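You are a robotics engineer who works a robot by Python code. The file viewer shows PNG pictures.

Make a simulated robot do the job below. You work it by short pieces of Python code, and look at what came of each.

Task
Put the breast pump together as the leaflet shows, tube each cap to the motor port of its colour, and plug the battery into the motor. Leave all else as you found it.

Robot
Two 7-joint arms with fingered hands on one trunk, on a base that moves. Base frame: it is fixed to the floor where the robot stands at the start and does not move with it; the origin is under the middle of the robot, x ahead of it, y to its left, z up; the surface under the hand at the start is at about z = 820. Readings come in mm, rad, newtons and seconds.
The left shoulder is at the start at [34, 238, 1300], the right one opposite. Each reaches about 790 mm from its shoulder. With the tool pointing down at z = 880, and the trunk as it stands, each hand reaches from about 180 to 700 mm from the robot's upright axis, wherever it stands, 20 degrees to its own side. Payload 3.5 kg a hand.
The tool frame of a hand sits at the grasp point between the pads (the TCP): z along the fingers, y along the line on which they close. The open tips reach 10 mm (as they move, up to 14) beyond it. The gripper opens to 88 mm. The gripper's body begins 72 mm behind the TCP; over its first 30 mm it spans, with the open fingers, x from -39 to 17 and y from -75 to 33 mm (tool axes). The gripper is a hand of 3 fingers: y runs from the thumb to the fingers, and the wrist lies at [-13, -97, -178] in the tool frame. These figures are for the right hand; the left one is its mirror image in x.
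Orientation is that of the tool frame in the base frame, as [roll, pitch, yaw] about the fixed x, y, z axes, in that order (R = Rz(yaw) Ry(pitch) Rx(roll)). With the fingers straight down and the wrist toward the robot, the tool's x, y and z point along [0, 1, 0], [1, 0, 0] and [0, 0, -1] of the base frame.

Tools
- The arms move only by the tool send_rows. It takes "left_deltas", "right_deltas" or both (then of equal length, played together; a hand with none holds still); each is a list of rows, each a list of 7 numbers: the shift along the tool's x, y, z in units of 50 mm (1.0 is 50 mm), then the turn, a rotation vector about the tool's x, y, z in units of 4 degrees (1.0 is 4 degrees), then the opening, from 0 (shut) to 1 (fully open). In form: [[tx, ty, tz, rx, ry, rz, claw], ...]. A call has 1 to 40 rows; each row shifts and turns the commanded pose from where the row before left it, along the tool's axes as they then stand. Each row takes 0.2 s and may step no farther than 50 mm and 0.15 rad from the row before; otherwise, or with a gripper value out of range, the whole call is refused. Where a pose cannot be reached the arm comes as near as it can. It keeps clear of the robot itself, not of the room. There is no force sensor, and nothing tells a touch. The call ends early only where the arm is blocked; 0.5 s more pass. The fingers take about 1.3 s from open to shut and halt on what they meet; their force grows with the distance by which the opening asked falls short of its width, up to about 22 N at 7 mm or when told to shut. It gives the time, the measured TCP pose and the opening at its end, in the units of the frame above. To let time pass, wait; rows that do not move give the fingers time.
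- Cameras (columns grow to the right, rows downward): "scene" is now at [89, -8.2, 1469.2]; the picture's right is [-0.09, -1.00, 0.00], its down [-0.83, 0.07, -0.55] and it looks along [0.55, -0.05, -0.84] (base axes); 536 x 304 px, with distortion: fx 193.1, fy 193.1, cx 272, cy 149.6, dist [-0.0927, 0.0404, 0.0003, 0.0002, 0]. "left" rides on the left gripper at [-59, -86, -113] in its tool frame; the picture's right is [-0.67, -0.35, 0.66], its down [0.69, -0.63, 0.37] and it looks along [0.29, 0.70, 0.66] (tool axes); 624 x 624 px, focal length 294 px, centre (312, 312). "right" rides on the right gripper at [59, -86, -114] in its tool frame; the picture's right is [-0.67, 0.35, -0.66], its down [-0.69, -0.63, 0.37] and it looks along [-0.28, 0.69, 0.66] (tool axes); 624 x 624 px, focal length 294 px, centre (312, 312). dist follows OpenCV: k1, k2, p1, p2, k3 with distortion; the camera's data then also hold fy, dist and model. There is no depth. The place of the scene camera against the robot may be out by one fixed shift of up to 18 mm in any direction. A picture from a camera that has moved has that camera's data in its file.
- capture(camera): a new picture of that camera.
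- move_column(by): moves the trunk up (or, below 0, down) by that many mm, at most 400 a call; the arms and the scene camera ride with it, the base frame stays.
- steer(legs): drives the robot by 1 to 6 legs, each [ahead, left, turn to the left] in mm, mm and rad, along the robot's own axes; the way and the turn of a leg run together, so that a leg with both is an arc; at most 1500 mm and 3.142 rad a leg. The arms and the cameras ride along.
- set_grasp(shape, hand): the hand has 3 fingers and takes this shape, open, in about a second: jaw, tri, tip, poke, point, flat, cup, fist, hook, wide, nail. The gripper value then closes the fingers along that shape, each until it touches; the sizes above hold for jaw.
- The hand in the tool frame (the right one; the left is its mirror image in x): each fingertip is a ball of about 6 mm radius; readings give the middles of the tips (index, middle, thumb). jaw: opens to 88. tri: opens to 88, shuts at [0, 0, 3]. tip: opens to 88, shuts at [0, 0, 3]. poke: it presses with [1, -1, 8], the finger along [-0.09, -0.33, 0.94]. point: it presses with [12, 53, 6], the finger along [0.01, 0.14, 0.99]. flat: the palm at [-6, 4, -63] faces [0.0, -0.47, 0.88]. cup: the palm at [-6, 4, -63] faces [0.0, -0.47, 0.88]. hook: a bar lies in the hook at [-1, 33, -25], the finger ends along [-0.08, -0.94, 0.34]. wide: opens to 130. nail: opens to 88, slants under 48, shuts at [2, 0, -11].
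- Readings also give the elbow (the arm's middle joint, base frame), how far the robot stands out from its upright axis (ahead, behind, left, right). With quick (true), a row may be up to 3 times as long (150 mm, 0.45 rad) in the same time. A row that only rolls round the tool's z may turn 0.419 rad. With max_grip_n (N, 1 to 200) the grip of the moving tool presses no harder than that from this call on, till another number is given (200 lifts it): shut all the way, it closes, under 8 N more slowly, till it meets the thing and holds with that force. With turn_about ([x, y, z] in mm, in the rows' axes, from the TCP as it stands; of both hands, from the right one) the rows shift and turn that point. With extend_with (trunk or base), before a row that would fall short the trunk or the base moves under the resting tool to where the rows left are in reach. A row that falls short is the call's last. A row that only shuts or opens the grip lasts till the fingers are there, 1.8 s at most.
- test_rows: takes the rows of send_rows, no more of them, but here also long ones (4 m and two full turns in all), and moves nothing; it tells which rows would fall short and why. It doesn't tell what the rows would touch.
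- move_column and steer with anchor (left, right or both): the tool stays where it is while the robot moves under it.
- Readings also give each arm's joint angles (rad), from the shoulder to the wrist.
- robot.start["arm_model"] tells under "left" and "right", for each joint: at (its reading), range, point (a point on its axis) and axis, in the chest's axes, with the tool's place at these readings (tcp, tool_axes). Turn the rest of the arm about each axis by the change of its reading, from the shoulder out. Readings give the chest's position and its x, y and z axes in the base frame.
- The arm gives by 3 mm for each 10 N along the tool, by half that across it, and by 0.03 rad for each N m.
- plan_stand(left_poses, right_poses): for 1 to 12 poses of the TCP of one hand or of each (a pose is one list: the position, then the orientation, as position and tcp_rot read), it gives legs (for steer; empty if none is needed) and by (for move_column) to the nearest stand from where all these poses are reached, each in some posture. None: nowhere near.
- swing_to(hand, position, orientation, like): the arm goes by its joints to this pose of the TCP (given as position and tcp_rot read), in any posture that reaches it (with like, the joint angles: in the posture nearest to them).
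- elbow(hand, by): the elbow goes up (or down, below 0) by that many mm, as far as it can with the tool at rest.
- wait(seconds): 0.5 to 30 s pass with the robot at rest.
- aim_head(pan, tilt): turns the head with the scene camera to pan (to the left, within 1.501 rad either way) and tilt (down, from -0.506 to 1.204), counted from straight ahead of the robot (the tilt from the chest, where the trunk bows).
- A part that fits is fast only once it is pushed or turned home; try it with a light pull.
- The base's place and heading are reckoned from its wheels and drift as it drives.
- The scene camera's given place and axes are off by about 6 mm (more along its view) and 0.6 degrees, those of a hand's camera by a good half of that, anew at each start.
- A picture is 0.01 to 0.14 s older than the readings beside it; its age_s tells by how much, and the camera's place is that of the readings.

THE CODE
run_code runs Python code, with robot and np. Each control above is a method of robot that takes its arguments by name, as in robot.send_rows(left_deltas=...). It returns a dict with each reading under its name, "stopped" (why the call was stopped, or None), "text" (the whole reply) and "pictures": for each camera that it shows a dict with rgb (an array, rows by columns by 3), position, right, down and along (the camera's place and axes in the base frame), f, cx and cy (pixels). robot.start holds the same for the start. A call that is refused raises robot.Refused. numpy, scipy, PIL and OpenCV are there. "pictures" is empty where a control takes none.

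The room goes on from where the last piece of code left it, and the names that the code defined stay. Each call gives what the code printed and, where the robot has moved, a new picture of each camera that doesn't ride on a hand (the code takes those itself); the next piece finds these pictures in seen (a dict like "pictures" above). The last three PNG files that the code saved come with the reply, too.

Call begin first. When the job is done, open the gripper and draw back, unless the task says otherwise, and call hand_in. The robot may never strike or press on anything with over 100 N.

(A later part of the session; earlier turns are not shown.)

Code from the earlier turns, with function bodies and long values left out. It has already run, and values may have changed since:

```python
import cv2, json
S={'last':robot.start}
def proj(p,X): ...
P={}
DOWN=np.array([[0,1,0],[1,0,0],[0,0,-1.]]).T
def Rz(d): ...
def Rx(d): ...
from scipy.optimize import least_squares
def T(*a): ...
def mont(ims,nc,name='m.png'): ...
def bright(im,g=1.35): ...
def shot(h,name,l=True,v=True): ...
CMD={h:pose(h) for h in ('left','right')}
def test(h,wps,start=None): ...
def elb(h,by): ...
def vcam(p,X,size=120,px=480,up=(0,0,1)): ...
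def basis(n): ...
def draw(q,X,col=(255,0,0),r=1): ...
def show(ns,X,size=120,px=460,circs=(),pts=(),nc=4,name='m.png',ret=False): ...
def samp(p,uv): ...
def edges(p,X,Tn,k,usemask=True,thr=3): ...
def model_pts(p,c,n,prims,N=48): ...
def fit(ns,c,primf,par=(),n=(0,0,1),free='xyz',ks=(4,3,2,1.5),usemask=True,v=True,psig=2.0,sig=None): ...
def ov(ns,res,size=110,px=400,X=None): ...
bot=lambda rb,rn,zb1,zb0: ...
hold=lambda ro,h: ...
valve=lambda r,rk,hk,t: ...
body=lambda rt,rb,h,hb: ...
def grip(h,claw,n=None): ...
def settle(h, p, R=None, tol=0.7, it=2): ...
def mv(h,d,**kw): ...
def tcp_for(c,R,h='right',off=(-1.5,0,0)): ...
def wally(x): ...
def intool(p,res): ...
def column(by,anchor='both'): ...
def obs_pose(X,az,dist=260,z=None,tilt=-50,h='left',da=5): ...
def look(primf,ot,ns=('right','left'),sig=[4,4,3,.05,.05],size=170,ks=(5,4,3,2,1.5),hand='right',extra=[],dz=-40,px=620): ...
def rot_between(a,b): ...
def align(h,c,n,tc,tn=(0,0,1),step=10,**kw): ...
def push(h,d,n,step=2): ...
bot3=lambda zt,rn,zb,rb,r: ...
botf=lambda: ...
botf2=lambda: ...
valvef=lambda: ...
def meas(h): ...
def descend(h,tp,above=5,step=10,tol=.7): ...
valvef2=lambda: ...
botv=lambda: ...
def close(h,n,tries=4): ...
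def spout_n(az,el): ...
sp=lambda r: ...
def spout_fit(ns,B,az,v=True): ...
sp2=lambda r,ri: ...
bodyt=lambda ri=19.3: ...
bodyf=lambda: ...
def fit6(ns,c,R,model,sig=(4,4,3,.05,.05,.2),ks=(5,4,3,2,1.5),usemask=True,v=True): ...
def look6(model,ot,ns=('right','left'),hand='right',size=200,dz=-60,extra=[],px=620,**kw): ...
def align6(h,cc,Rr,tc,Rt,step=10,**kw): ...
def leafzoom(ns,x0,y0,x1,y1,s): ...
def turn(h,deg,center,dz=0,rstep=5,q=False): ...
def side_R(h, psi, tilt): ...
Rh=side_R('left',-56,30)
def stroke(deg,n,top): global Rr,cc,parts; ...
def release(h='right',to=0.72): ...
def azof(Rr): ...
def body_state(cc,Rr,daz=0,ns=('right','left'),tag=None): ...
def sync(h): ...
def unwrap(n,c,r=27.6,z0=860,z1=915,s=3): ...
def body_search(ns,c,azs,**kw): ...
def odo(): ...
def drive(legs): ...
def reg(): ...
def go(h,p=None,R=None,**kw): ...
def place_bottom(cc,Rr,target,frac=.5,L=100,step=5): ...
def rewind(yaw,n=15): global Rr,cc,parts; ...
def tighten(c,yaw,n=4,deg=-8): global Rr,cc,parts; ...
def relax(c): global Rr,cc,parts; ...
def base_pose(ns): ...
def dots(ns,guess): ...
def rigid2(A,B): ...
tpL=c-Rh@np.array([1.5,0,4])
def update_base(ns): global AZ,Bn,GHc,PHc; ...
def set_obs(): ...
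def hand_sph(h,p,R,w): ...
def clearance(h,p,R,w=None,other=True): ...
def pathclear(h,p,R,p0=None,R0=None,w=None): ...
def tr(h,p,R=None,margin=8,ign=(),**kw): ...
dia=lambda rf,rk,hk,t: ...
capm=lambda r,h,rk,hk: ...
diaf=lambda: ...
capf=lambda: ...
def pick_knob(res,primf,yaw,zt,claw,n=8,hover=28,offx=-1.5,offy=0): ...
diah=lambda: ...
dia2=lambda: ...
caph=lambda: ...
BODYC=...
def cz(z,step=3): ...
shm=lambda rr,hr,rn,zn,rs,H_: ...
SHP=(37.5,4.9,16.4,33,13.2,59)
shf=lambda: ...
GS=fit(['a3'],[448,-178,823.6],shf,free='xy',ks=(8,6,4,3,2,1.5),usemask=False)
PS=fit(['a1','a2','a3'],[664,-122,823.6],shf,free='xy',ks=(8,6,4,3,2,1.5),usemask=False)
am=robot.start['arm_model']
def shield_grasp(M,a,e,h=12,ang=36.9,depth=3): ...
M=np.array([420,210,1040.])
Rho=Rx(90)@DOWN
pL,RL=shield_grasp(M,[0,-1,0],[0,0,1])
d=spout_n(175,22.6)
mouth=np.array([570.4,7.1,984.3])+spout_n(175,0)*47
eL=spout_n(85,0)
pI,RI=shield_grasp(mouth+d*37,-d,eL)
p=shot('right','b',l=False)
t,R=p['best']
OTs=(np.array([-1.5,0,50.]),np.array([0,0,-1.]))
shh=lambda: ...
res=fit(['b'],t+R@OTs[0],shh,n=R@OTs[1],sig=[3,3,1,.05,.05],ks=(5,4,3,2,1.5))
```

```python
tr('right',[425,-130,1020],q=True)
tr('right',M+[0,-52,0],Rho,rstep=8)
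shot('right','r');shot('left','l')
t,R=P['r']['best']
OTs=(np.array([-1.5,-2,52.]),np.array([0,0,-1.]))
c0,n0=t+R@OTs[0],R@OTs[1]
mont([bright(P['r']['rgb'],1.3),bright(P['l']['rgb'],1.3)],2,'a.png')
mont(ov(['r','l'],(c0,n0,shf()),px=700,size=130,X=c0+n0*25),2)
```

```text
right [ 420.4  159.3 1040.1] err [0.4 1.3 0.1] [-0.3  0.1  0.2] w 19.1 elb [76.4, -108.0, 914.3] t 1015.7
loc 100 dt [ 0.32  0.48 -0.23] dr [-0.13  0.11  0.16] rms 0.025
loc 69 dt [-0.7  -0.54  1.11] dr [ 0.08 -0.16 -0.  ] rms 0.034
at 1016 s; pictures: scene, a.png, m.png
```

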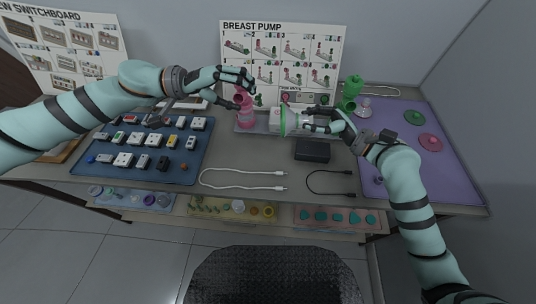

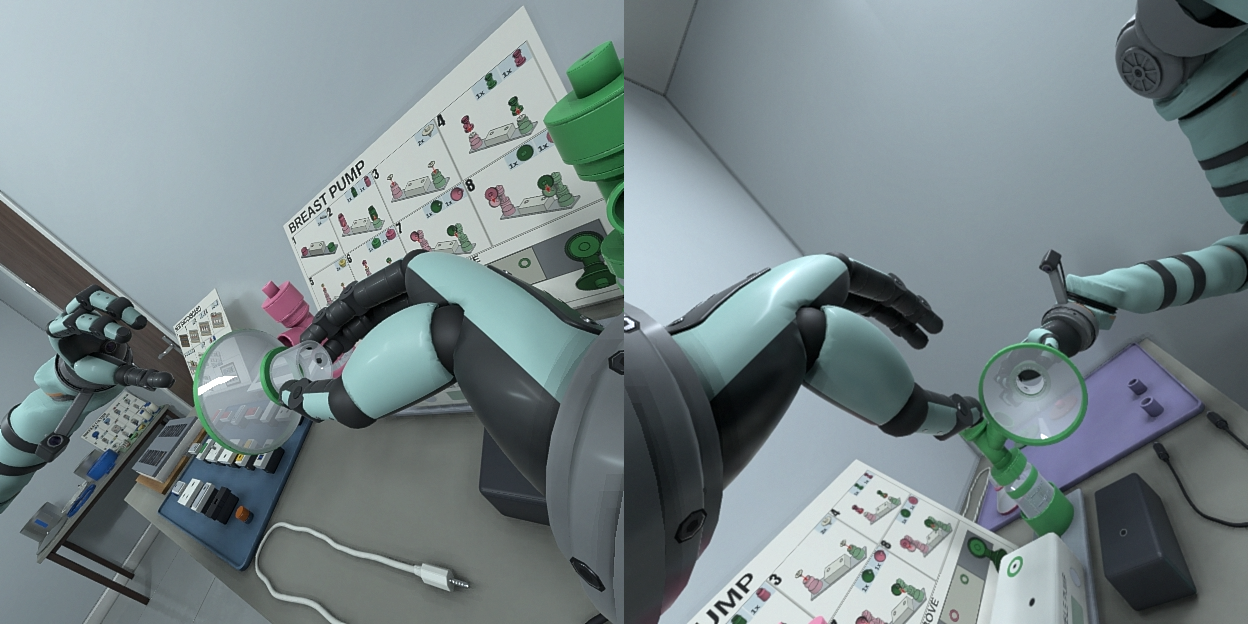

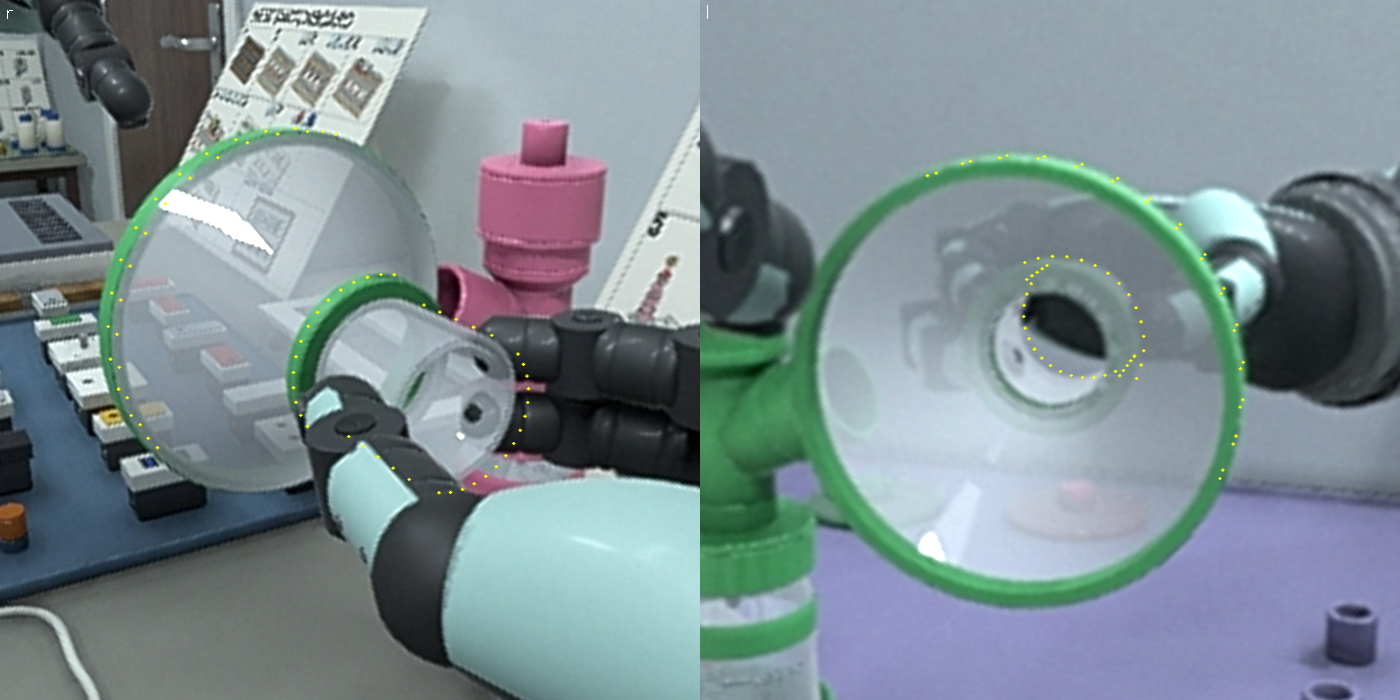

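```python
def fitv(ns,c,n,primv,par=(),sig=(4,4,4,.1,.1),ks=(5,4,3,2,1.5),usemask=True,psig=1.5,v=True):
    # primv(p,c,n,*par) -> prims for that view
    c=np.array(c,float);n=np.array(n,float);n/=np.linalg.norm(n);a,b,_=basis(n);par=np.array(par,float)
    sg=np.array(list(sig)+[psig]*len(par),float);x=np.zeros(5+len(par))
    def un(x):
        nn=n+x[3]*a+x[4]*b;return c+x[:3],nn/np.linalg.norm(nn),par+x[5:]
    for k in ks:
        cc,nn,pp=un(x);c1,n1=cc,nn
        E=[edges(P[m],*model_pts(P[m],cc,nn,primv(P[m],c1,n1,*pp)),k,usemask) for m in ns]
        def f(x):
            cc,nn,pp=un(x);o=[]
            for m,(uv,nr,ok,gm) in zip(ns,E):
                X,_=model_pts(P[m],cc,nn,primv(P[m],c1,n1,*pp));o.append((((proj(P[m],X)-uv)*nr).sum(1)*np.minimum(1,np.sqrt(gm/15)))[ok]/0.5)
            return np.r_[np.concatenate(o),x/sg]
        s=least_squares(f,x,x_scale=sg,loss='cauchy',f_scale=max(1,k/2));x=s.x
    cc,nn,pp=un(x)
    if v: print('fitv c',np.round(cc,1),'n',np.round(nn,3),'par',np.round(pp,2),'med',round(float(np.median(np.abs(s.fun[:-len(x)]))*.5),2),len(s.fun))
    return cc,nn,(lambda p:primv(p,cc,nn,*pp))
def ovv(ns,ress,size=130,px=620,X=None,dz=25):
    ims=[]
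    if not isinstance(ress,list):ress=[ress]
    for i,m in enumerate(ns):
        cc,nn,pr=ress[0];q=vcam(P[m],cc+nn*dz if X is None else X,size,px);P['v%d'%i]=q
        for cc,nn,pr in ress: draw(q,model_pts(P[m],cc,nn,pr(P[m]) if callable(pr) else pr,N=36)[0],(255,255,0))
        cv2.putText(q['rgb'],m,(5,18),0,0.6,(255,255,255),1);ims.append(q['rgb'])
    return ims
FR=[(-80,80)];BK=[(100,260)]
def shv(p,c,n,ri=34.0,rt=12.0,ht=33,stem=True):
    d=p['position']-c;h=d@n;el=np.degrees(np.arctan2(h,np.linalg.norm(d-n*h)))
    if h<0:
        pr=[('c',4.9,37.5,FR),('c',0,37.5,BK),('c',0,ri,'all')]
        if el<-45: pr+=[('c',ht,rt,BK)]
        elif stem: pr+=[('s',40,57,13.2,6),('c',59,13.2,[(-70,70)])]
    else:
        pr=[('c',0,37.5,FR),('c',4.9,37.5,[(-70,70)]),('c',33,16.4,[(-70,70)])]
        if el>30: pr+=[('c',4.9,37.5,BK)]
        if stem: pr+=[('c',59,13.2,BK),('s',40,57,13.2,6)]
    return pr
res=fitv(['r','l'],c0+[0,0,-1],n0+[0,0,.06],shv,par=(34,12,33),ks=(4,3,2,1.5,1.5))
print(intool(P['r'],res))
mont(ovv(['r','l'],res,px=700),2)
```

```text
fitv c [ 418.4  211.8 1038.6] n [ 0.01 -1.   -0.01] par [34.89 11.47 32.63] med 0.26 156
(array([-1.58, -2.09, 54.41]), array([-0.01,  0.01, -1.  ]))
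at 1016 s; pictures: m.png
```

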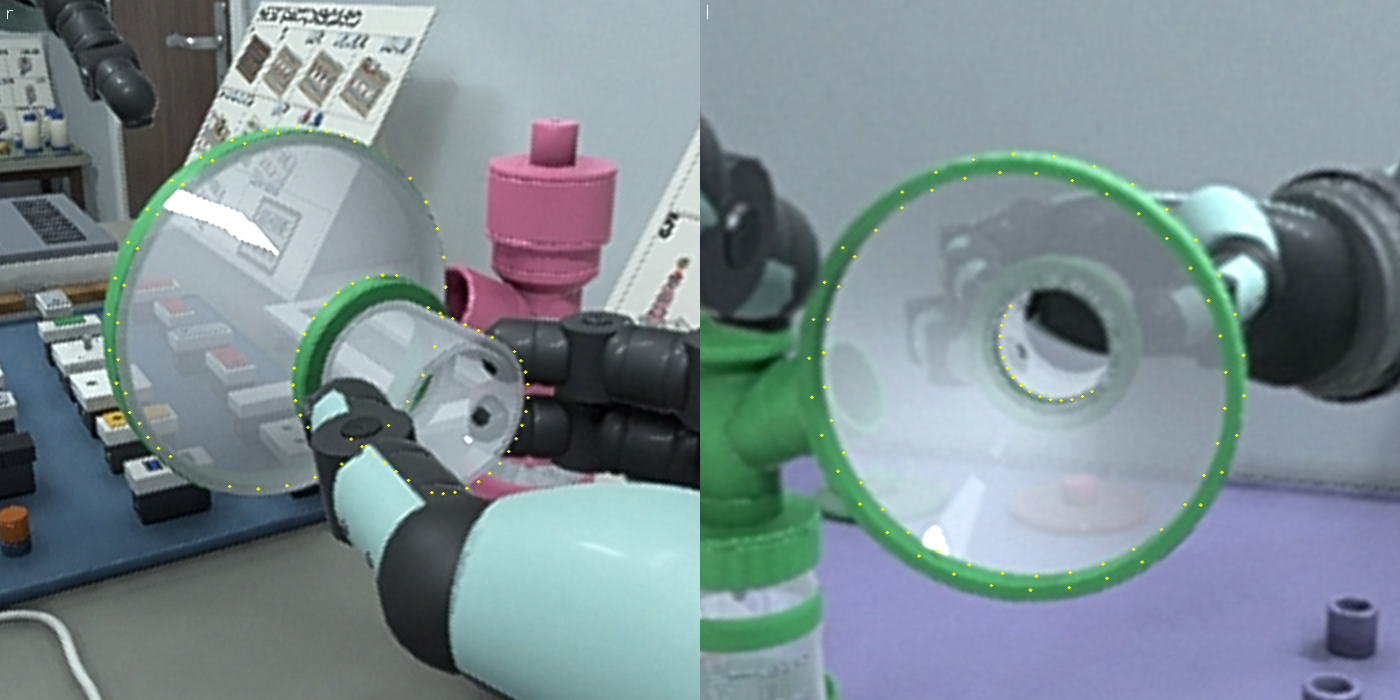

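```python
def shield_grasp(M,a,e,h=13,ang=36.5,depth=3,offx=1.2):
    a=np.array(a,float);e=np.array(e,float);e=e-a*(e@a);e/=np.linalg.norm(e)
    ca,sa=np.cos(np.radians(ang)),np.sin(np.radians(ang))
    r=37.8-h*0.74
    z=ca*a-sa*e;y=ca*e+sa*a;R=np.c_[np.cross(y,z),y,z]
    return np.array(M,float)+a*h+e*r-z*depth-R[:,0]*offx,R
pL,RL=shield_grasp(res[0],res[1],[0,0,1])
off=CMD['left'][0]-P['l']['best'][0];print(off)
go('left',pL+off-RL[:,2]*35,RL,claw=0.42,q=True)
go('left',pL+off,RL,step=15)
shot('right','r');shot('left','l')
print('left at',P['l']['best'][0]-pL)
res2=fitv(['r','l'],res[0],res[1],lambda p,c,n:shv(p,c,n,34.9,11.5,32.6),ks=(3,2,1.5));print(intool(P['r'],res2))
pL2,_=shield_grasp(res2[0],res2[1],[0,0,1]);print(pL2-P['l']['best'][0])
mont(ovv(['r','l'],res2,px=700,size=150,dz=10),2)
```

```text
[-1.99 -1.28  0.25]
left [ 414.6  199.5 1068.9] err [-0.8 -0.1  0.2] [-0.2 -0.  -0.2] w 36.8 elb [271.5, 644.4, 1097.1] t 1017.8
loc 101 dt [-0.56 -1.28 -0.41] dr [-0.09  0.09  0.03] rms 0.03
loc 44 dt [-0.94 -0.15  0.77] dr [-0.03 -0.07 -0.05] rms 0.034
left at [-2.89 -1.09 -0.27]
fitv c [ 418.1  211.4 1038.1] n [ 0.02 -1.   -0.  ] par [] med 0.35 86
(array([-1.86, -2.4 , 54.69]), array([-0.01,  0.02, -1.  ]))
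[ 2.73  0.82 -0.16]
at 1018 s; pictures: scene, m.png
```

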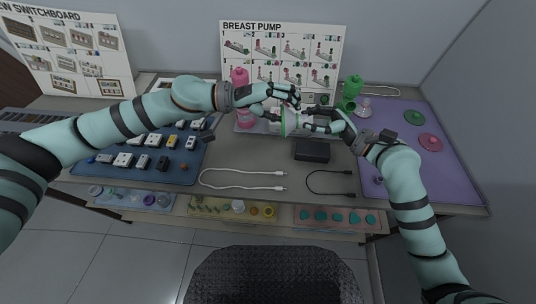

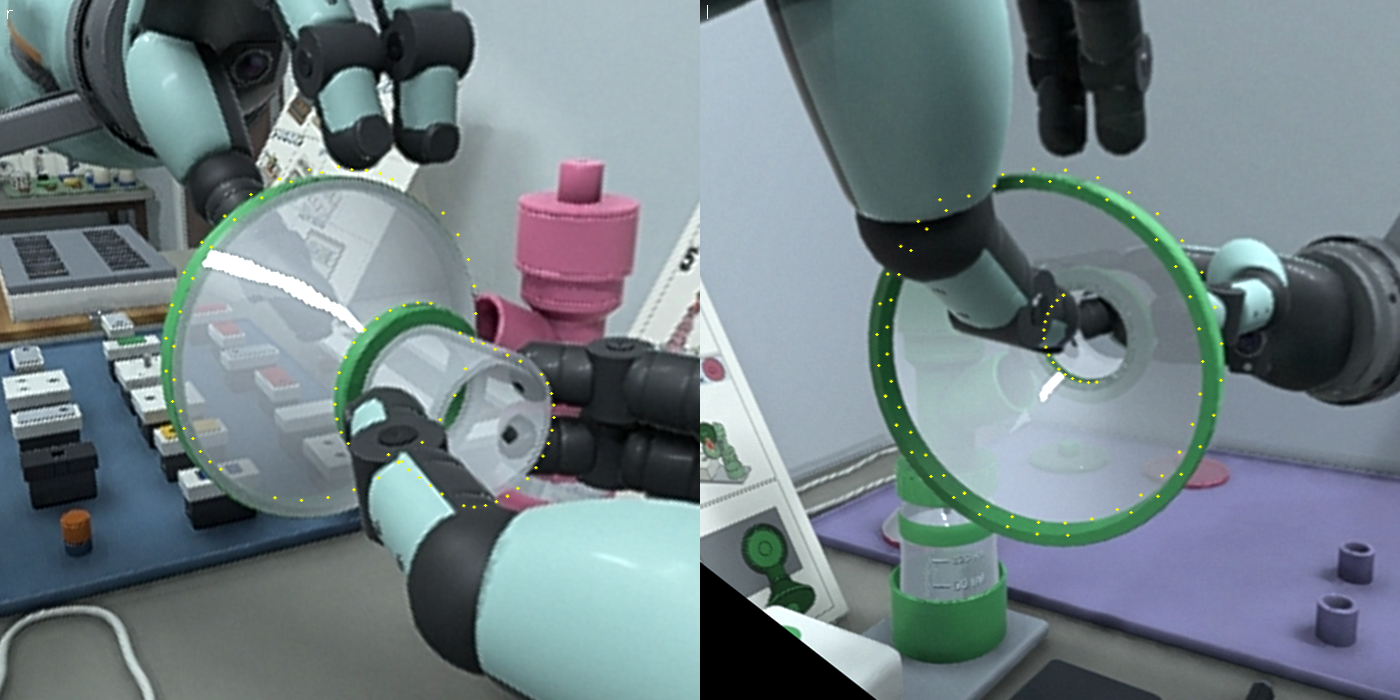

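```python
mv('left',[2.6,0.8,-2.2],q=True)
grip('left',0,14)
shot('right','r',l=False);shot('left','l',l=False)
mont(show(['r','l'],res2[0]+res2[1]*10,size=150,px=700,ret=True),2)
```

```text
grip left 0.0 [[-1.6, 2.1, 3.4], [8.2, 2.6, 3.0], [0.1, -7.3, 1.9]] None
at 1021 s; pictures: scene, m.png
```

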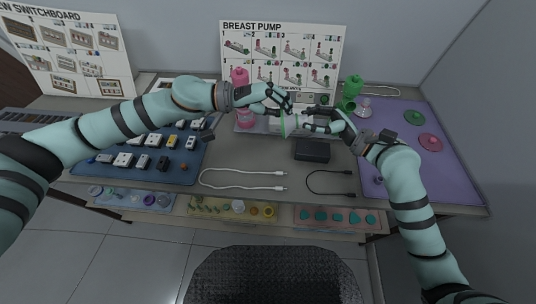

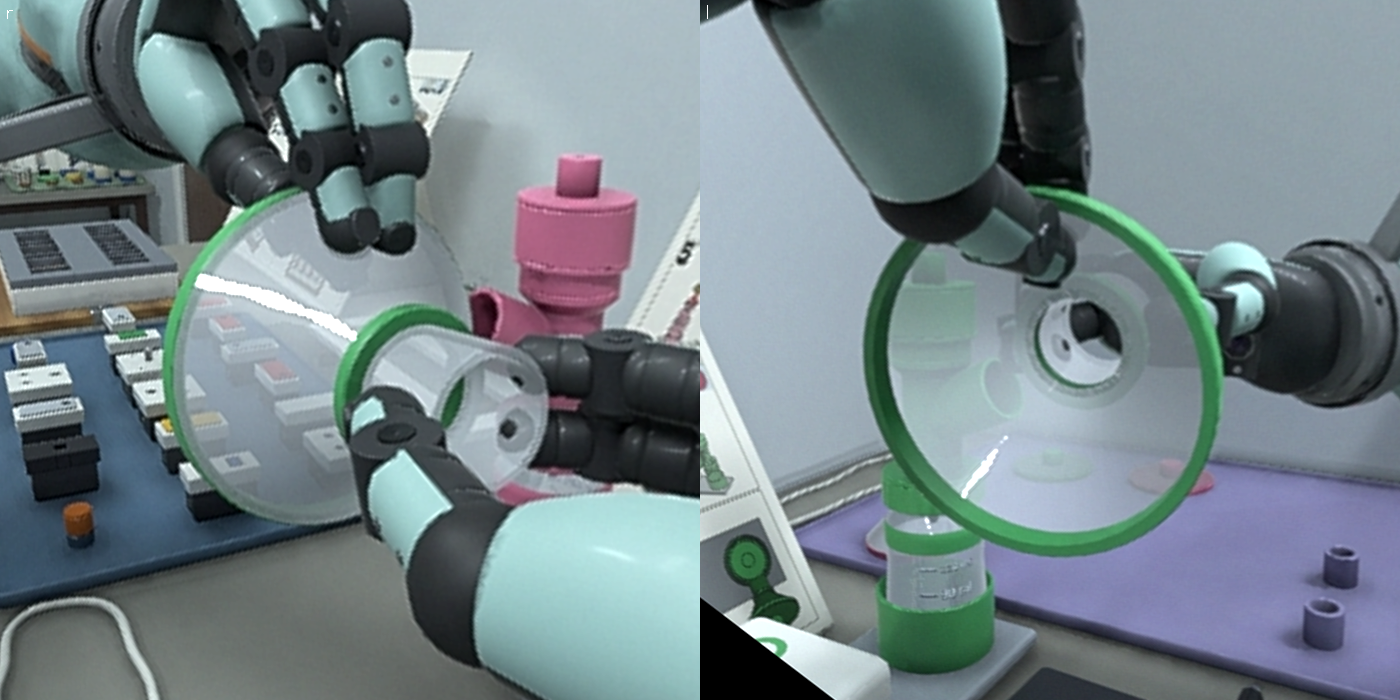

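```python
grip('right',0.55)
shot('left','l0',l=False)
mv('right',[0,-40,0],step=20,q=True)
shot('right','r');shot('left','l')
shv2=lambda p,c,n:shv(p,c,n,34.9,11.5,32.6)
res3=fitv(['r','l'],res2[0]+[0,0,-4],res2[1]+[0,0,.08],shv2,ks=(7,5,4,3,2,1.5));OTl=intool(P['l'],res3);print(OTl,S['last']['left_fingertips'])
mont(ovv(['r','l'],res3,px=620,size=150,dz=10)+show(['l0'],res3[0]+res3[1]*10,size=150,px=620,ret=True),3)
```

```text
grip right 47.5 [[4.2, 30.4, 3.4], [-10.5, 30.3, 4.1], [-0.3, -30.2, 1.6]] None
loc 89 dt [-0.41 -0.3  -0.38] dr [-0.03  0.09  0.04] rms 0.028
loc 45 dt [-0.41 -0.37 -0.01] dr [ 0.08 -0.05 -0.05] rms 0.032
fitv c [ 415.2  213.4 1034. ] n [ 0.1  -0.99  0.03] par [] med 0.46 137
(array([ -2.59, -32.15,   9.61]), array([0.09, 0.62, 0.78])) [[-1.6, 2.1, 3.4], [7.7, 1.3, 3.0], [0.1, -7.3, 1.9]]
at 1024 s; pictures: scene, m.png
```

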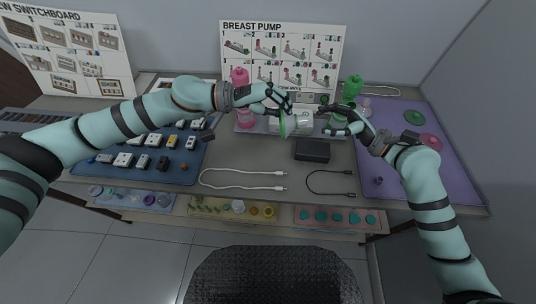

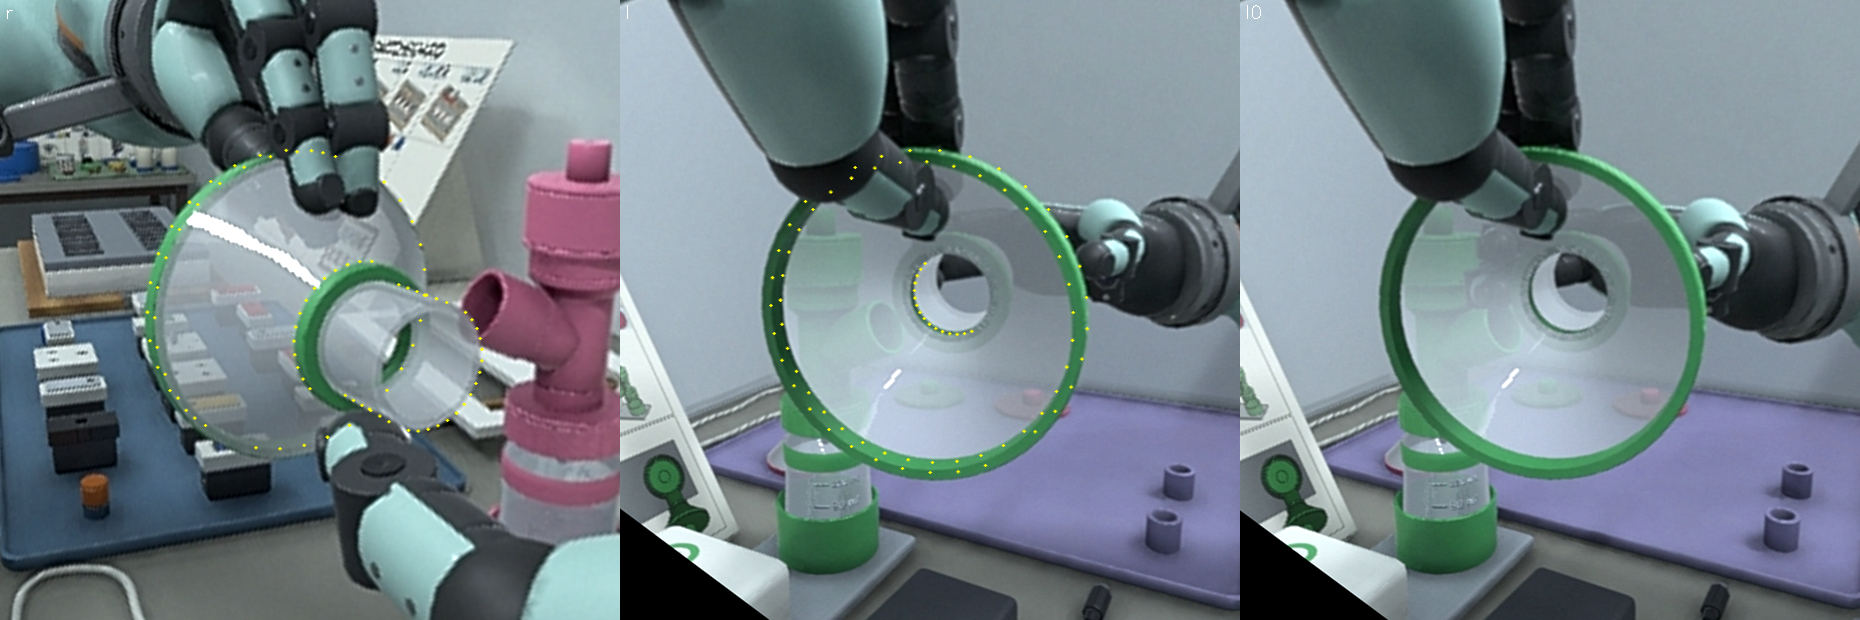

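```python
po,Ro=obs_pose(mouth,55,dist=215,z=1010,h='right');print(po,clearance('right',po,Ro,w=50))
tr('right',[420,-60,1050],q=True)
tr('right',po,Ro,rstep=8)
def pose_for(ot,c,n,Rref):
    # tool pose that puts the in-tool object (pos,axis) at c with axis n, nearest to Rref
    R=rot_between(Rref@ot[1],n)@Rref
    return np.array(c,float)-R@ot[0],R
_,RI=shield_grasp(mouth+d*37,-d,eL)
p1,R1=pose_for(OTl,mouth+d*(59+18),-d,RI)
tr('left',p1+[-15,40,15],R1,rstep=8,q=True)
go('left',p1,R1,step=20)
shot('right','r');shot('left','l')
t,R=P['l']['best']
res=fitv(['r','l'],t+R@OTl[0],R@OTl[1],shv2,ks=(6,5,4,3,2,1.5));print(intool(P['l'],res))
U_=fit6(['r','l'],[570.4,7.1,1018.6],Rz(175),BODYC,sig=(2,2,1,.02,.02,.1))
mont(ovv(['r','l'],[res]+U_[2],px=900,size=200,X=mouth+d*15),2)
```

```text
[ 535.71  -93.64 1002.7 ] {'g': np.float64(51.87009174284722), 'p': np.float64(370.76266775761366), 'table': np.float64(147.89933966377635), 'wall': np.float64(108.8256109926335), 'leaf': 99, 'back': np.float64(275.2396876005329), 'other': np.float64(280.9217487761595)}
right [ 537.3  -91.2 1004.5] err [1.6 2.5 1.8] [-0.3 -0.2  0.5] w 47.5 elb [164.6, -149.5, 957.5] t 1031.0
left [ 467.1   47.7 1007.9] err [0.6 0.2 0.2] [ 0.  -0.1  0.1] w 0.0 elb [295.7, 389.3, 1048.0] t 1037.5
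loc 54 dt [ 0.89 -0.98  0.25] dr [ 0.08  0.03 -0.  ] rms 0.039
loc 142 dt [-1.58 -0.62 -1.78] dr [ 0.17 -0.05  0.05] rms 0.038
fitv c [ 451.6   18.1 1011.9] n [ 0.93 -0.06 -0.35] par [] med 0.52 117
(array([ -1.12, -31.23,   7.96]), array([0.06, 0.63, 0.77]))
fit6 c [ 570.48    6.59 1019.03] z [-0.01 -0.    1.  ] az 171.0 med 0.3 243
at 1037 s; pictures: scene, m.png
```

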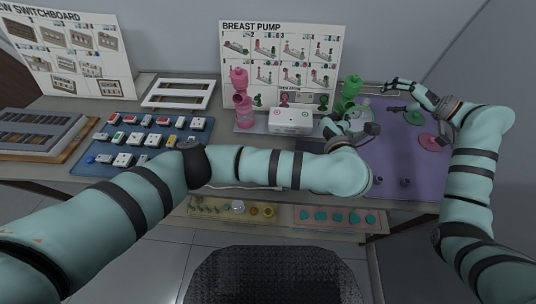

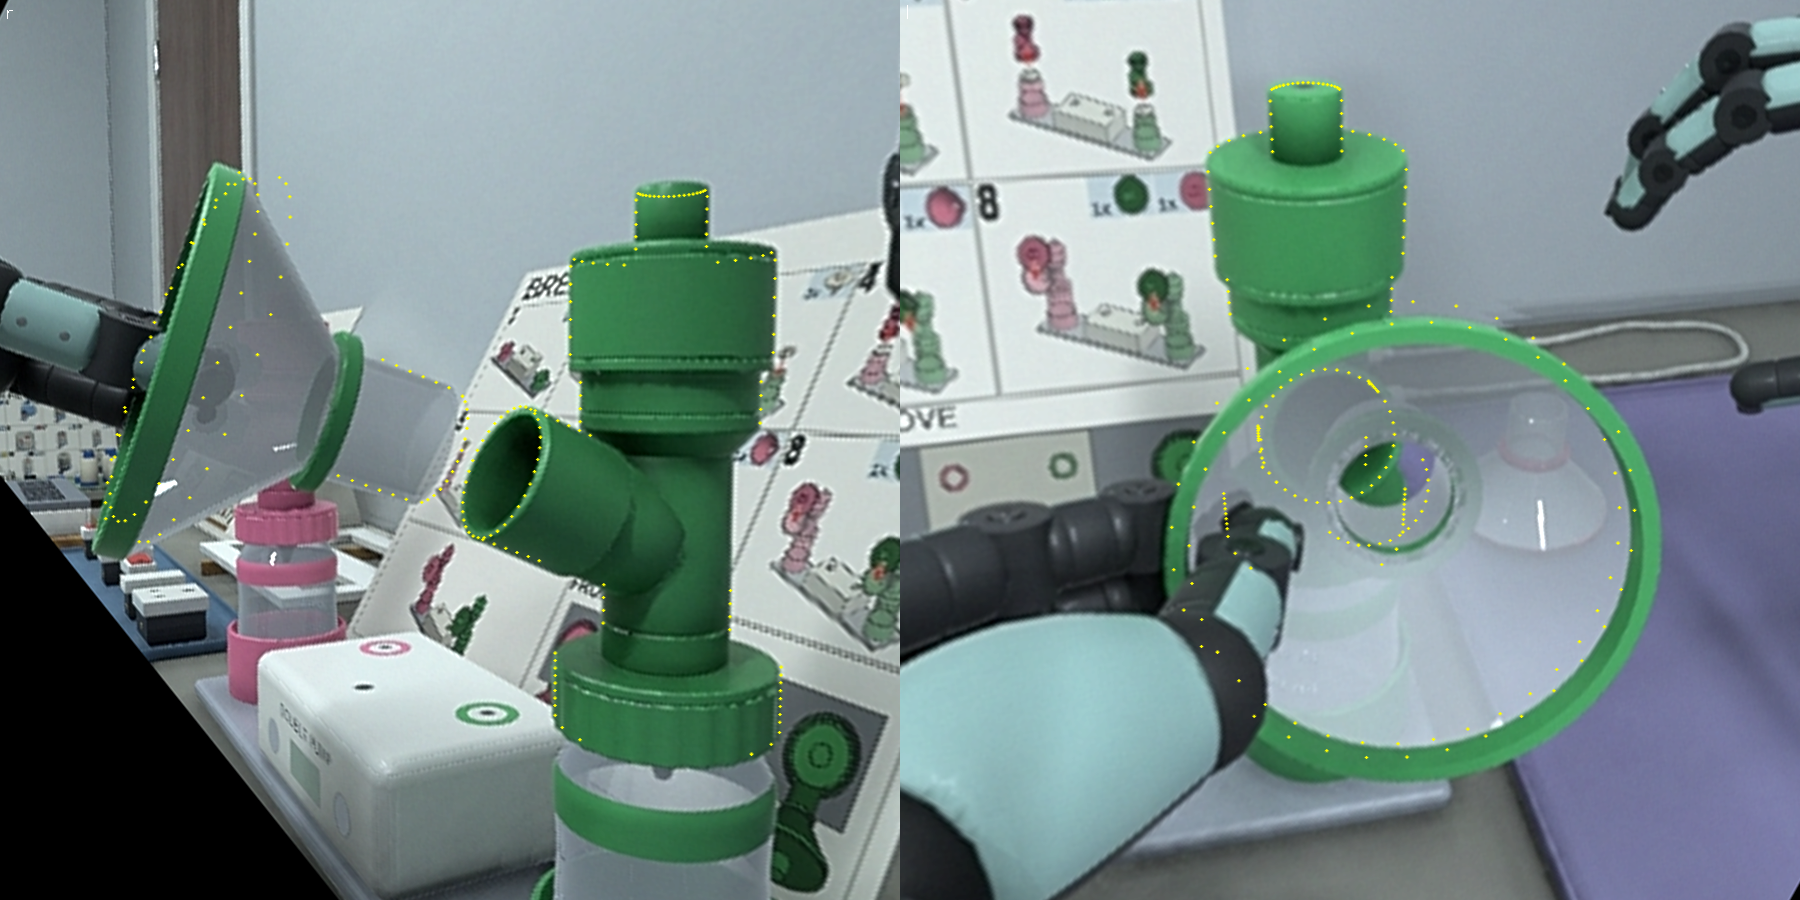

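```python
A=T('v0',168,362,'v1',513,550);B=T('v0',329,411,'v1',497,492);print(A,B)
A=A[0] if isinstance(A,tuple) else A;B=B[0] if isinstance(B,tuple) else B
n0=(B-A)/np.linalg.norm(B-A);print(n0,np.linalg.norm(B-A))
res=fitv(['r','l'],A-n0*2.5,n0,shv2,ks=(4,3,2,1.5,1.5));OTl2=intool(P['l'],res);print(OTl2,S['last']['left_fingertips'])
SPM=[BODYC[0],(BODYC[1][0],BODYC[1][1],[('c',0,16.2,BK),('c',0,14.2,'all'),('s',-18,-2,16.2,6)])]
U_=fit6(['r','l'],[570.4,7.1,1018.6],Rz(175),SPM,sig=(2,2,1,.02,.02,.1),ks=(3,2,1.5))
mont(ovv(['r','l'],[res]+U_[2],px=900,size=160,X=mouth+d*30),2)
```

```text
(array([ 450.58,   18.43, 1009.92]), array([1.21, 1.21])) (array([480.26,  11.17, 999.39]), array([0.21, 0.21]))
[ 0.92 -0.22 -0.33] 32.32232722557885
fitv c [ 448.3   19.6 1009.9] n [ 0.92 -0.22 -0.31] par [] med 0.41 142
(array([  1.72, -32.  ,   5.07]), array([0.02, 0.5 , 0.86])) [[-3.9, 2.2, 2.9], [8.7, 2.1, 4.4], [0.4, -5.4, 1.3]]
fit6 c [ 570.55    6.6  1019.09] z [-0. -0.  1.] az 172.9 med 0.32 277
at 1037 s; pictures: m.png
```

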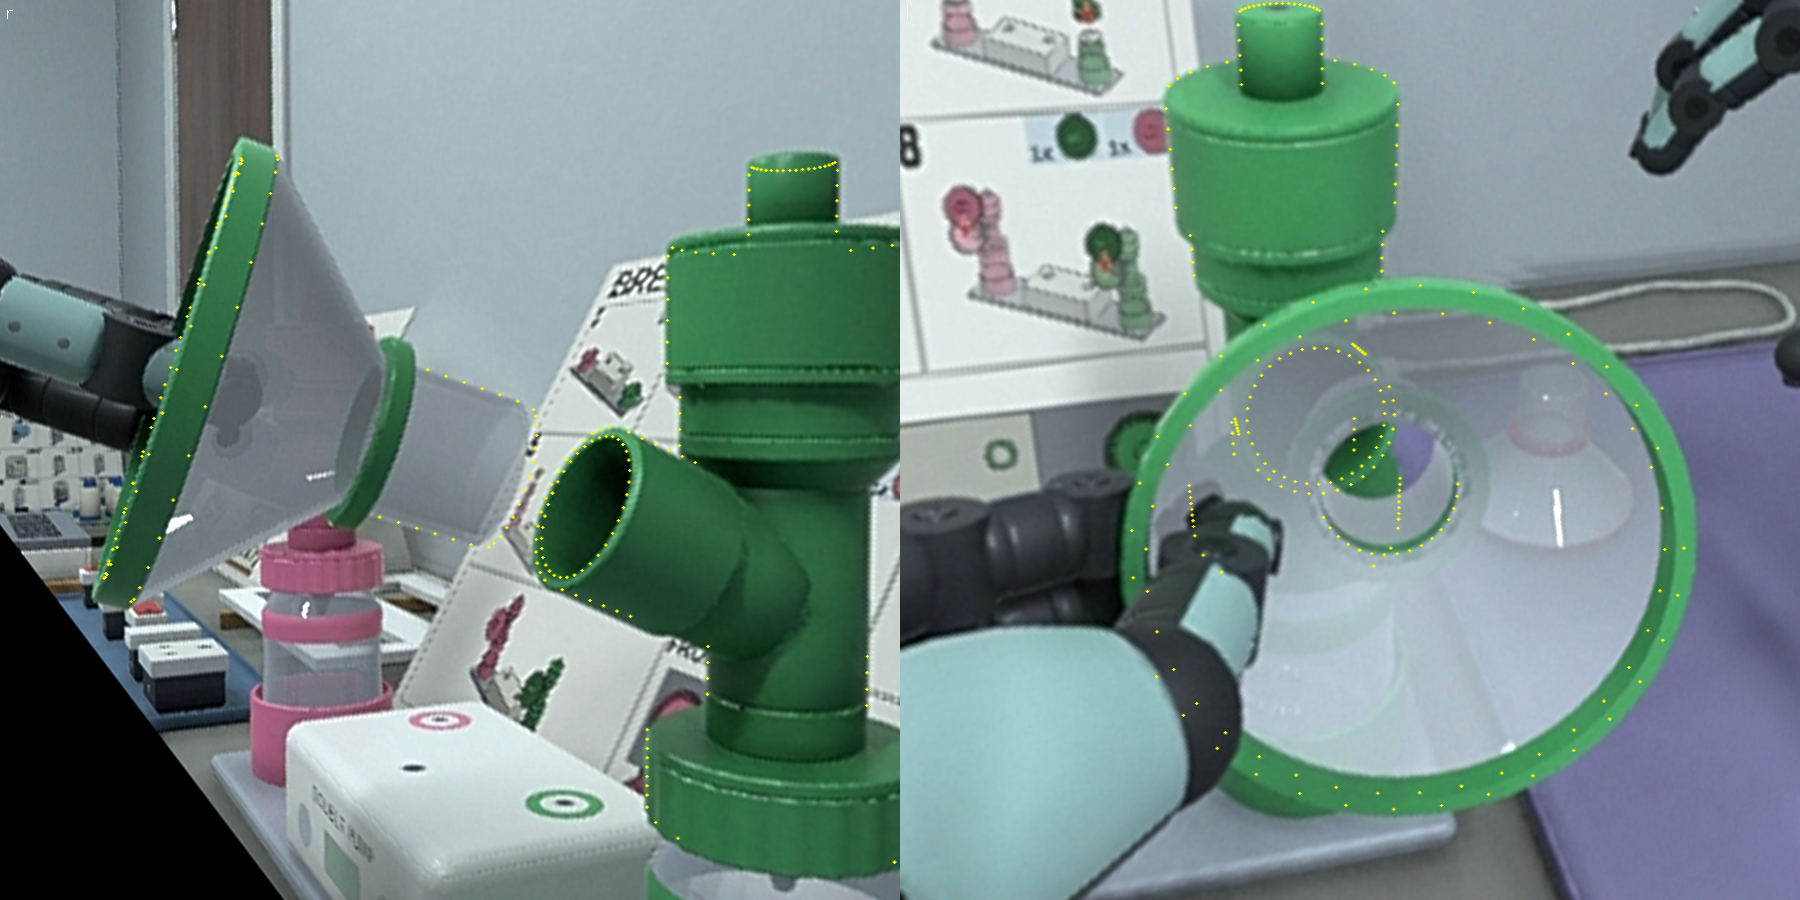

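```python
def shw(p,c,n,ro=37.5,ri=34.9,hr=4.9,rt=11.5,ht=32.6,hs=59,rs=13.2,h2=36.5,rn=16.4):
    d=p['position']-c;h=d@n;lat=np.linalg.norm(d-n*h);el=np.degrees(np.arctan2(h,lat))
    pr=[]
    if el<-45:
        pr=[('c',hr,ro,FR),('c',0,ro,BK),('c',0,ri,[(-85,85)]),('c',ht,rt,BK)]
    elif el<-10:
        pr=[('c',hr,ro,FR),('c',0,ro,BK),('c',0,ri,[(-85,85)]),('s',44,hs-2,rs,6),('c',hs,rs,[(-70,70)])]
    else:
        pr=[('c',0,ro,[(-85,85)]),('c',hr,ro,[(-85,85)]),('c',ht,rn,[(-70,70)]),('s',41,hs-2,rs,6)]
        pr+=[('c',hs,rs,BK if h>hs else FR)]
        pr+=[('c',h2,rn,[(-70,70)])]
        if el>30: pr+=[('c',hr,ro,BK)]
    return pr
res=fitv(['r','l'],res[0],res[1],shw,par=(38,34.9,4.9,11.5,32.6,59,13.2,36.5,16.4),ks=(3,2,1.5,1.5),psig=1.0);OTl2=intool(P['l'],res);print(OTl2)
mont(ovv(['r','l'],[res],px=900,size=110,dz=25),2)
```

```text
fitv c [ 447.3   19.1 1010.3] n [ 0.93 -0.2  -0.31] par [38.45 35.51  5.48 11.38 32.36 60.1  12.8  36.42 16.67] med 0.24 164
(array([  1.61, -33.05,   4.65]), array([0.02, 0.52, 0.85]))
at 1037 s; pictures: m.png
```

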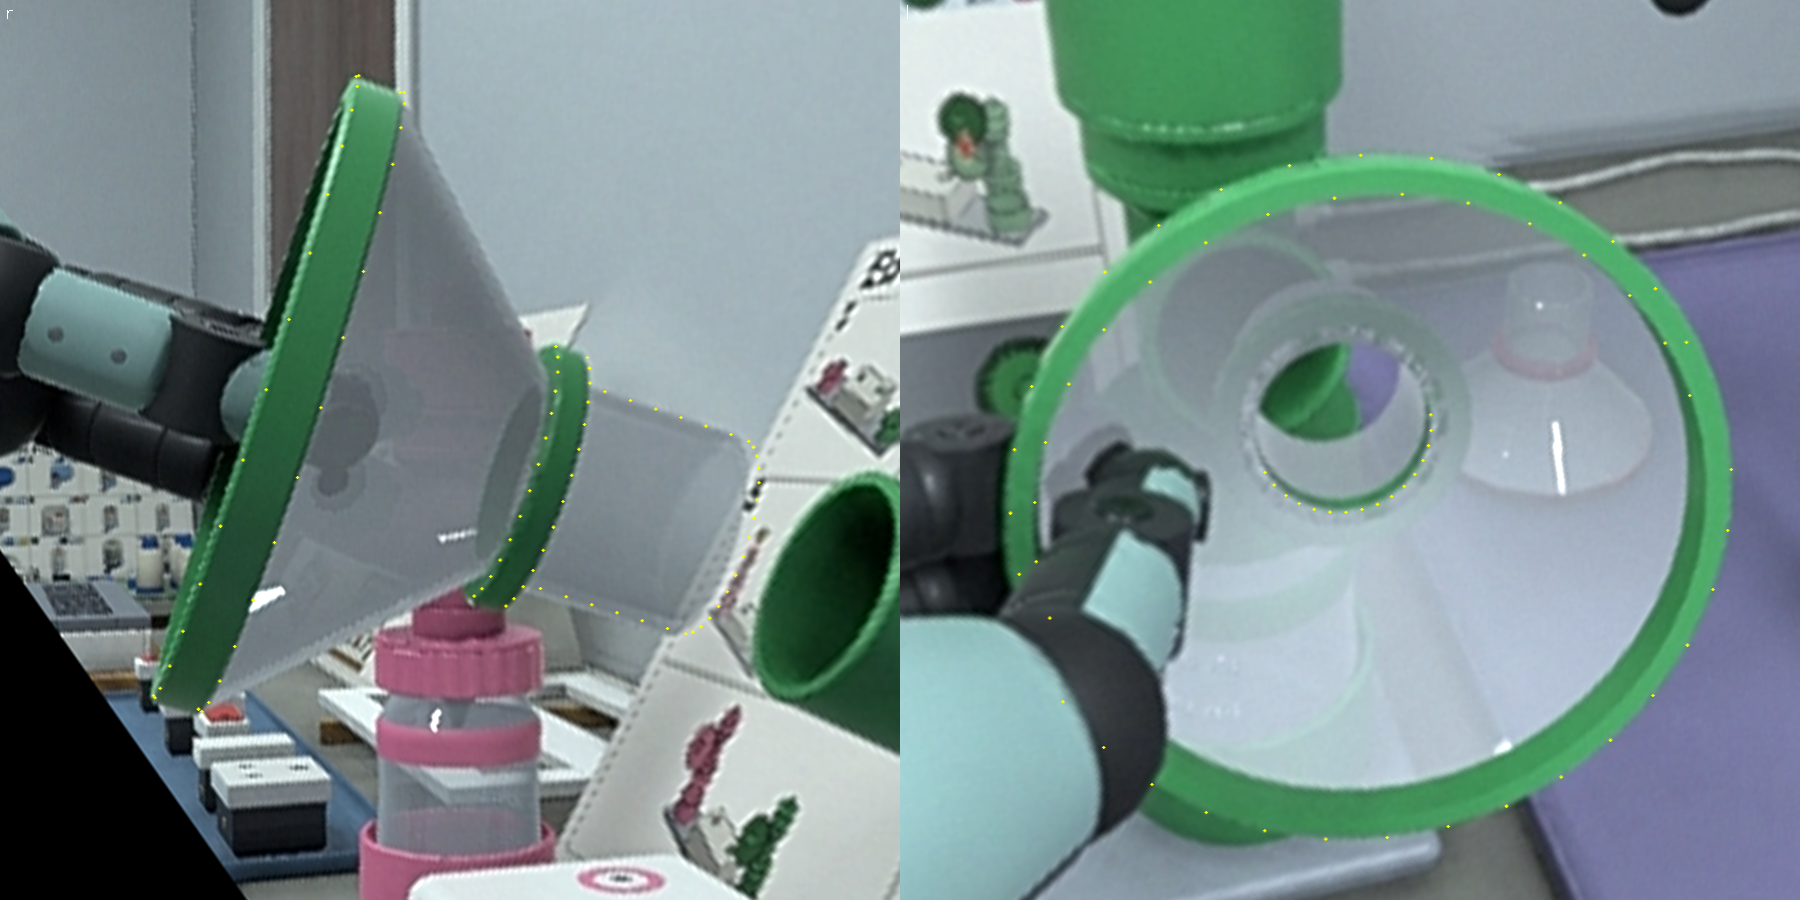

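```python
SW=(38.3,35.4,5.4,11.4,32.4,60,12.9,36.4,16.6)
shx=lambda p,c,n:shw(p,c,n,*SW)
def spout_of(U_): return U_[2][1][0],U_[2][1][1]/np.linalg.norm(U_[2][1][1])
mo,d=spout_of(U_);print(mo,d)
align('left',res[0],res[1],mo+d*(60+6),-d,step=12)
shot('right','r');shot('left','l')
t,R=P['l']['best']
res=fitv(['r','l'],t+R@OTl2[0],R@OTl2[1],shx,ks=(5,4,3,2,1.5));OTl3=intool(P['l'],res);print(OTl3,S['last']['left_fingertips'])
U_=fit6(['r','l'],U_[0],U_[1],SPM,sig=(2,2,1,.02,.02,.1),ks=(3,2,1.5))
def rel(res,mo,d,L=60):
    tip=res[0]+res[1]*L-mo;e1=np.cross([0,0,1],-d);e1/=np.linalg.norm(e1);e2=np.cross(-d,e1)
    print('tip: depth %.1f left %.1f up %.1f | axis left %.1f up %.1f deg'%(-tip@d,tip@e1,tip@e2,np.degrees(res[1]@e1),np.degrees(res[1]@e2)))
rel(res,*spout_of(U_))
mont(ovv(['r','l'],[res,U_[2][1]],px=900,size=110,X=mo+d*20),2)
```

```text
[524.06  12.46 984.6 ] [-0.92  0.11  0.38]
left [ 479.9   49.9 1006.2] err [-0.3  0.1 -0.8] [0.1 0.1 0. ] w 0.0 elb [303.6, 371.8, 1067.4] t 1038.6
loc 54 dt [ 0.95 -0.95  0.23] dr [0.08 0.03 0.  ] rms 0.037
loc 142 dt [-0.6  -0.28 -0.47] dr [ 0.06 -0.08  0.11] rms 0.038
fitv c [ 463.2   20.6 1011. ] n [ 0.9  -0.11 -0.41] par [] med 0.39 133
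(array([ -0.08, -33.19,   4.14]), array([0.05, 0.52, 0.85])) [[-5.1, 2.4, 1.8], [7.8, 2.2, 4.2], [-0.4, -5.0, 1.4]]
fit6 c [ 570.6     6.68 1019.14] z [-0.   -0.01  1.  ] az 173.1 med 0.33 272
tip: depth -6.9 left 0.9 up -1.2 | axis left -0.0 up -2.0 deg
at 1039 s; pictures: scene, m.png
```

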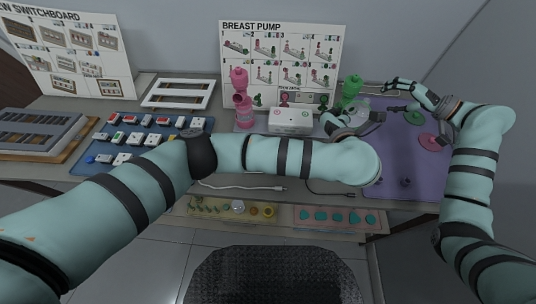

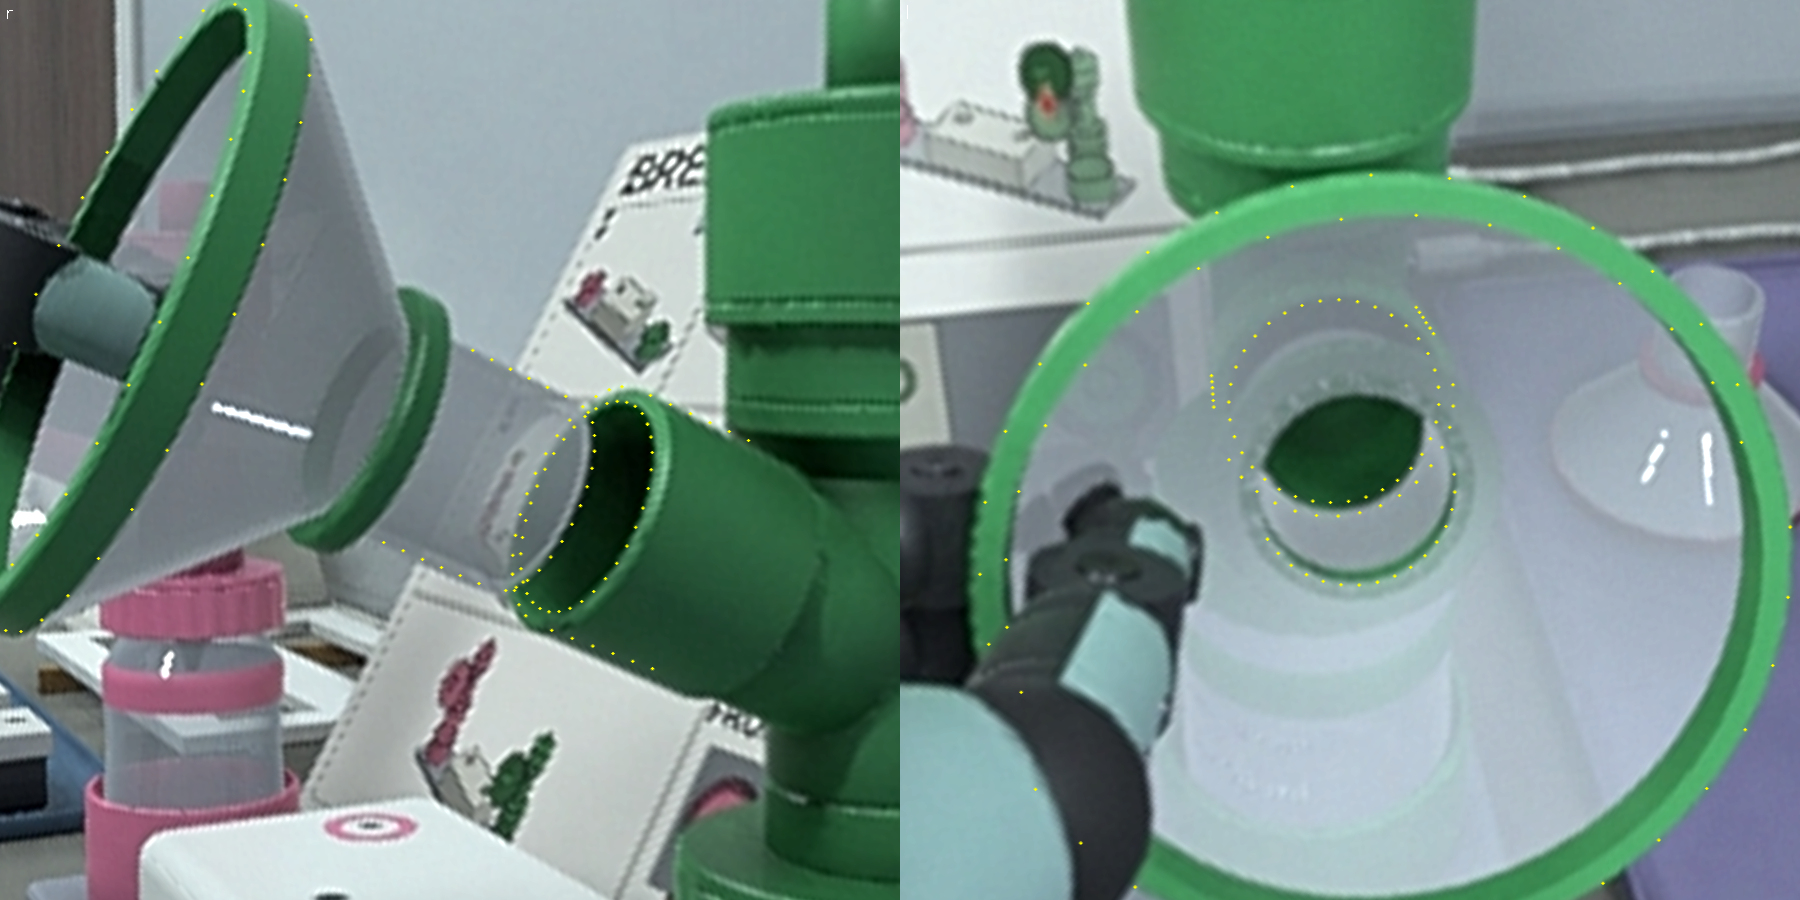

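```python
mo,d=spout_of(U_)
align('left',res[0],res[1],mo+d*(60+3)+[0,0,0.3],-d,step=5,q=True)
mv('left',-d*9,step=3)
def chk(ot,hand='left',size=110,off=20,prim=None,L=60,ks=(5,4,3,2,1.5),px=900):
    global U_
    shot('right','r');shot('left','l')
    t,R=P[hand[0]]['best']
    res=fitv(['r','l'],t+R@ot[0],R@ot[1],prim or shx,ks=ks);o=intool(P[hand[0]],res);print(o,S['last'][hand+'_fingertips'])
    U_=fit6(['r','l'],U_[0],U_[1],SPM,sig=(2,2,1,.02,.02,.05),ks=(4,3,2,1.5))
    mo,d=spout_of(U_);rel(res,mo,d,L)
    mont(ovv(['r','l'],[res]+U_[2],px=px,size=size,X=mo+d*off),2)
    return res,o
res,OTl3=chk(OTl3,size=140,off=10)
```

```text
left [ 492.4   48.4 1002.1] err [0.8 0.9 0. ] [-0.1  0.1 -0. ] w 0.0 elb [303.7, 372.5, 1075.1] t 1040.4
loc 51 dt [ 0.88 -0.86  0.3 ] dr [ 0.08  0.03 -0.01] rms 0.045
loc 140 dt [-0.17  0.21 -1.29] dr [ 0.11 -0.16  0.05] rms 0.041
fitv c [ 476.2   18.1 1007.1] n [ 0.9  -0.13 -0.42] par [] med 0.36 125
(array([ -1.23, -32.98,   4.92]), array([0.1 , 0.51, 0.86])) [[-5.1, 2.4, 1.8], [10.7, 2.3, 4.1], [0.1, -5.6, 1.9]]
fit6 c [ 570.36    6.61 1019.22] z [-0.01 -0.01  1.  ] az 173.4 med 0.38 249
tip: depth 6.9 left -1.0 up -0.4 | axis left -1.5 up -2.9 deg
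at 1040 s; pictures: scene, m.png
```

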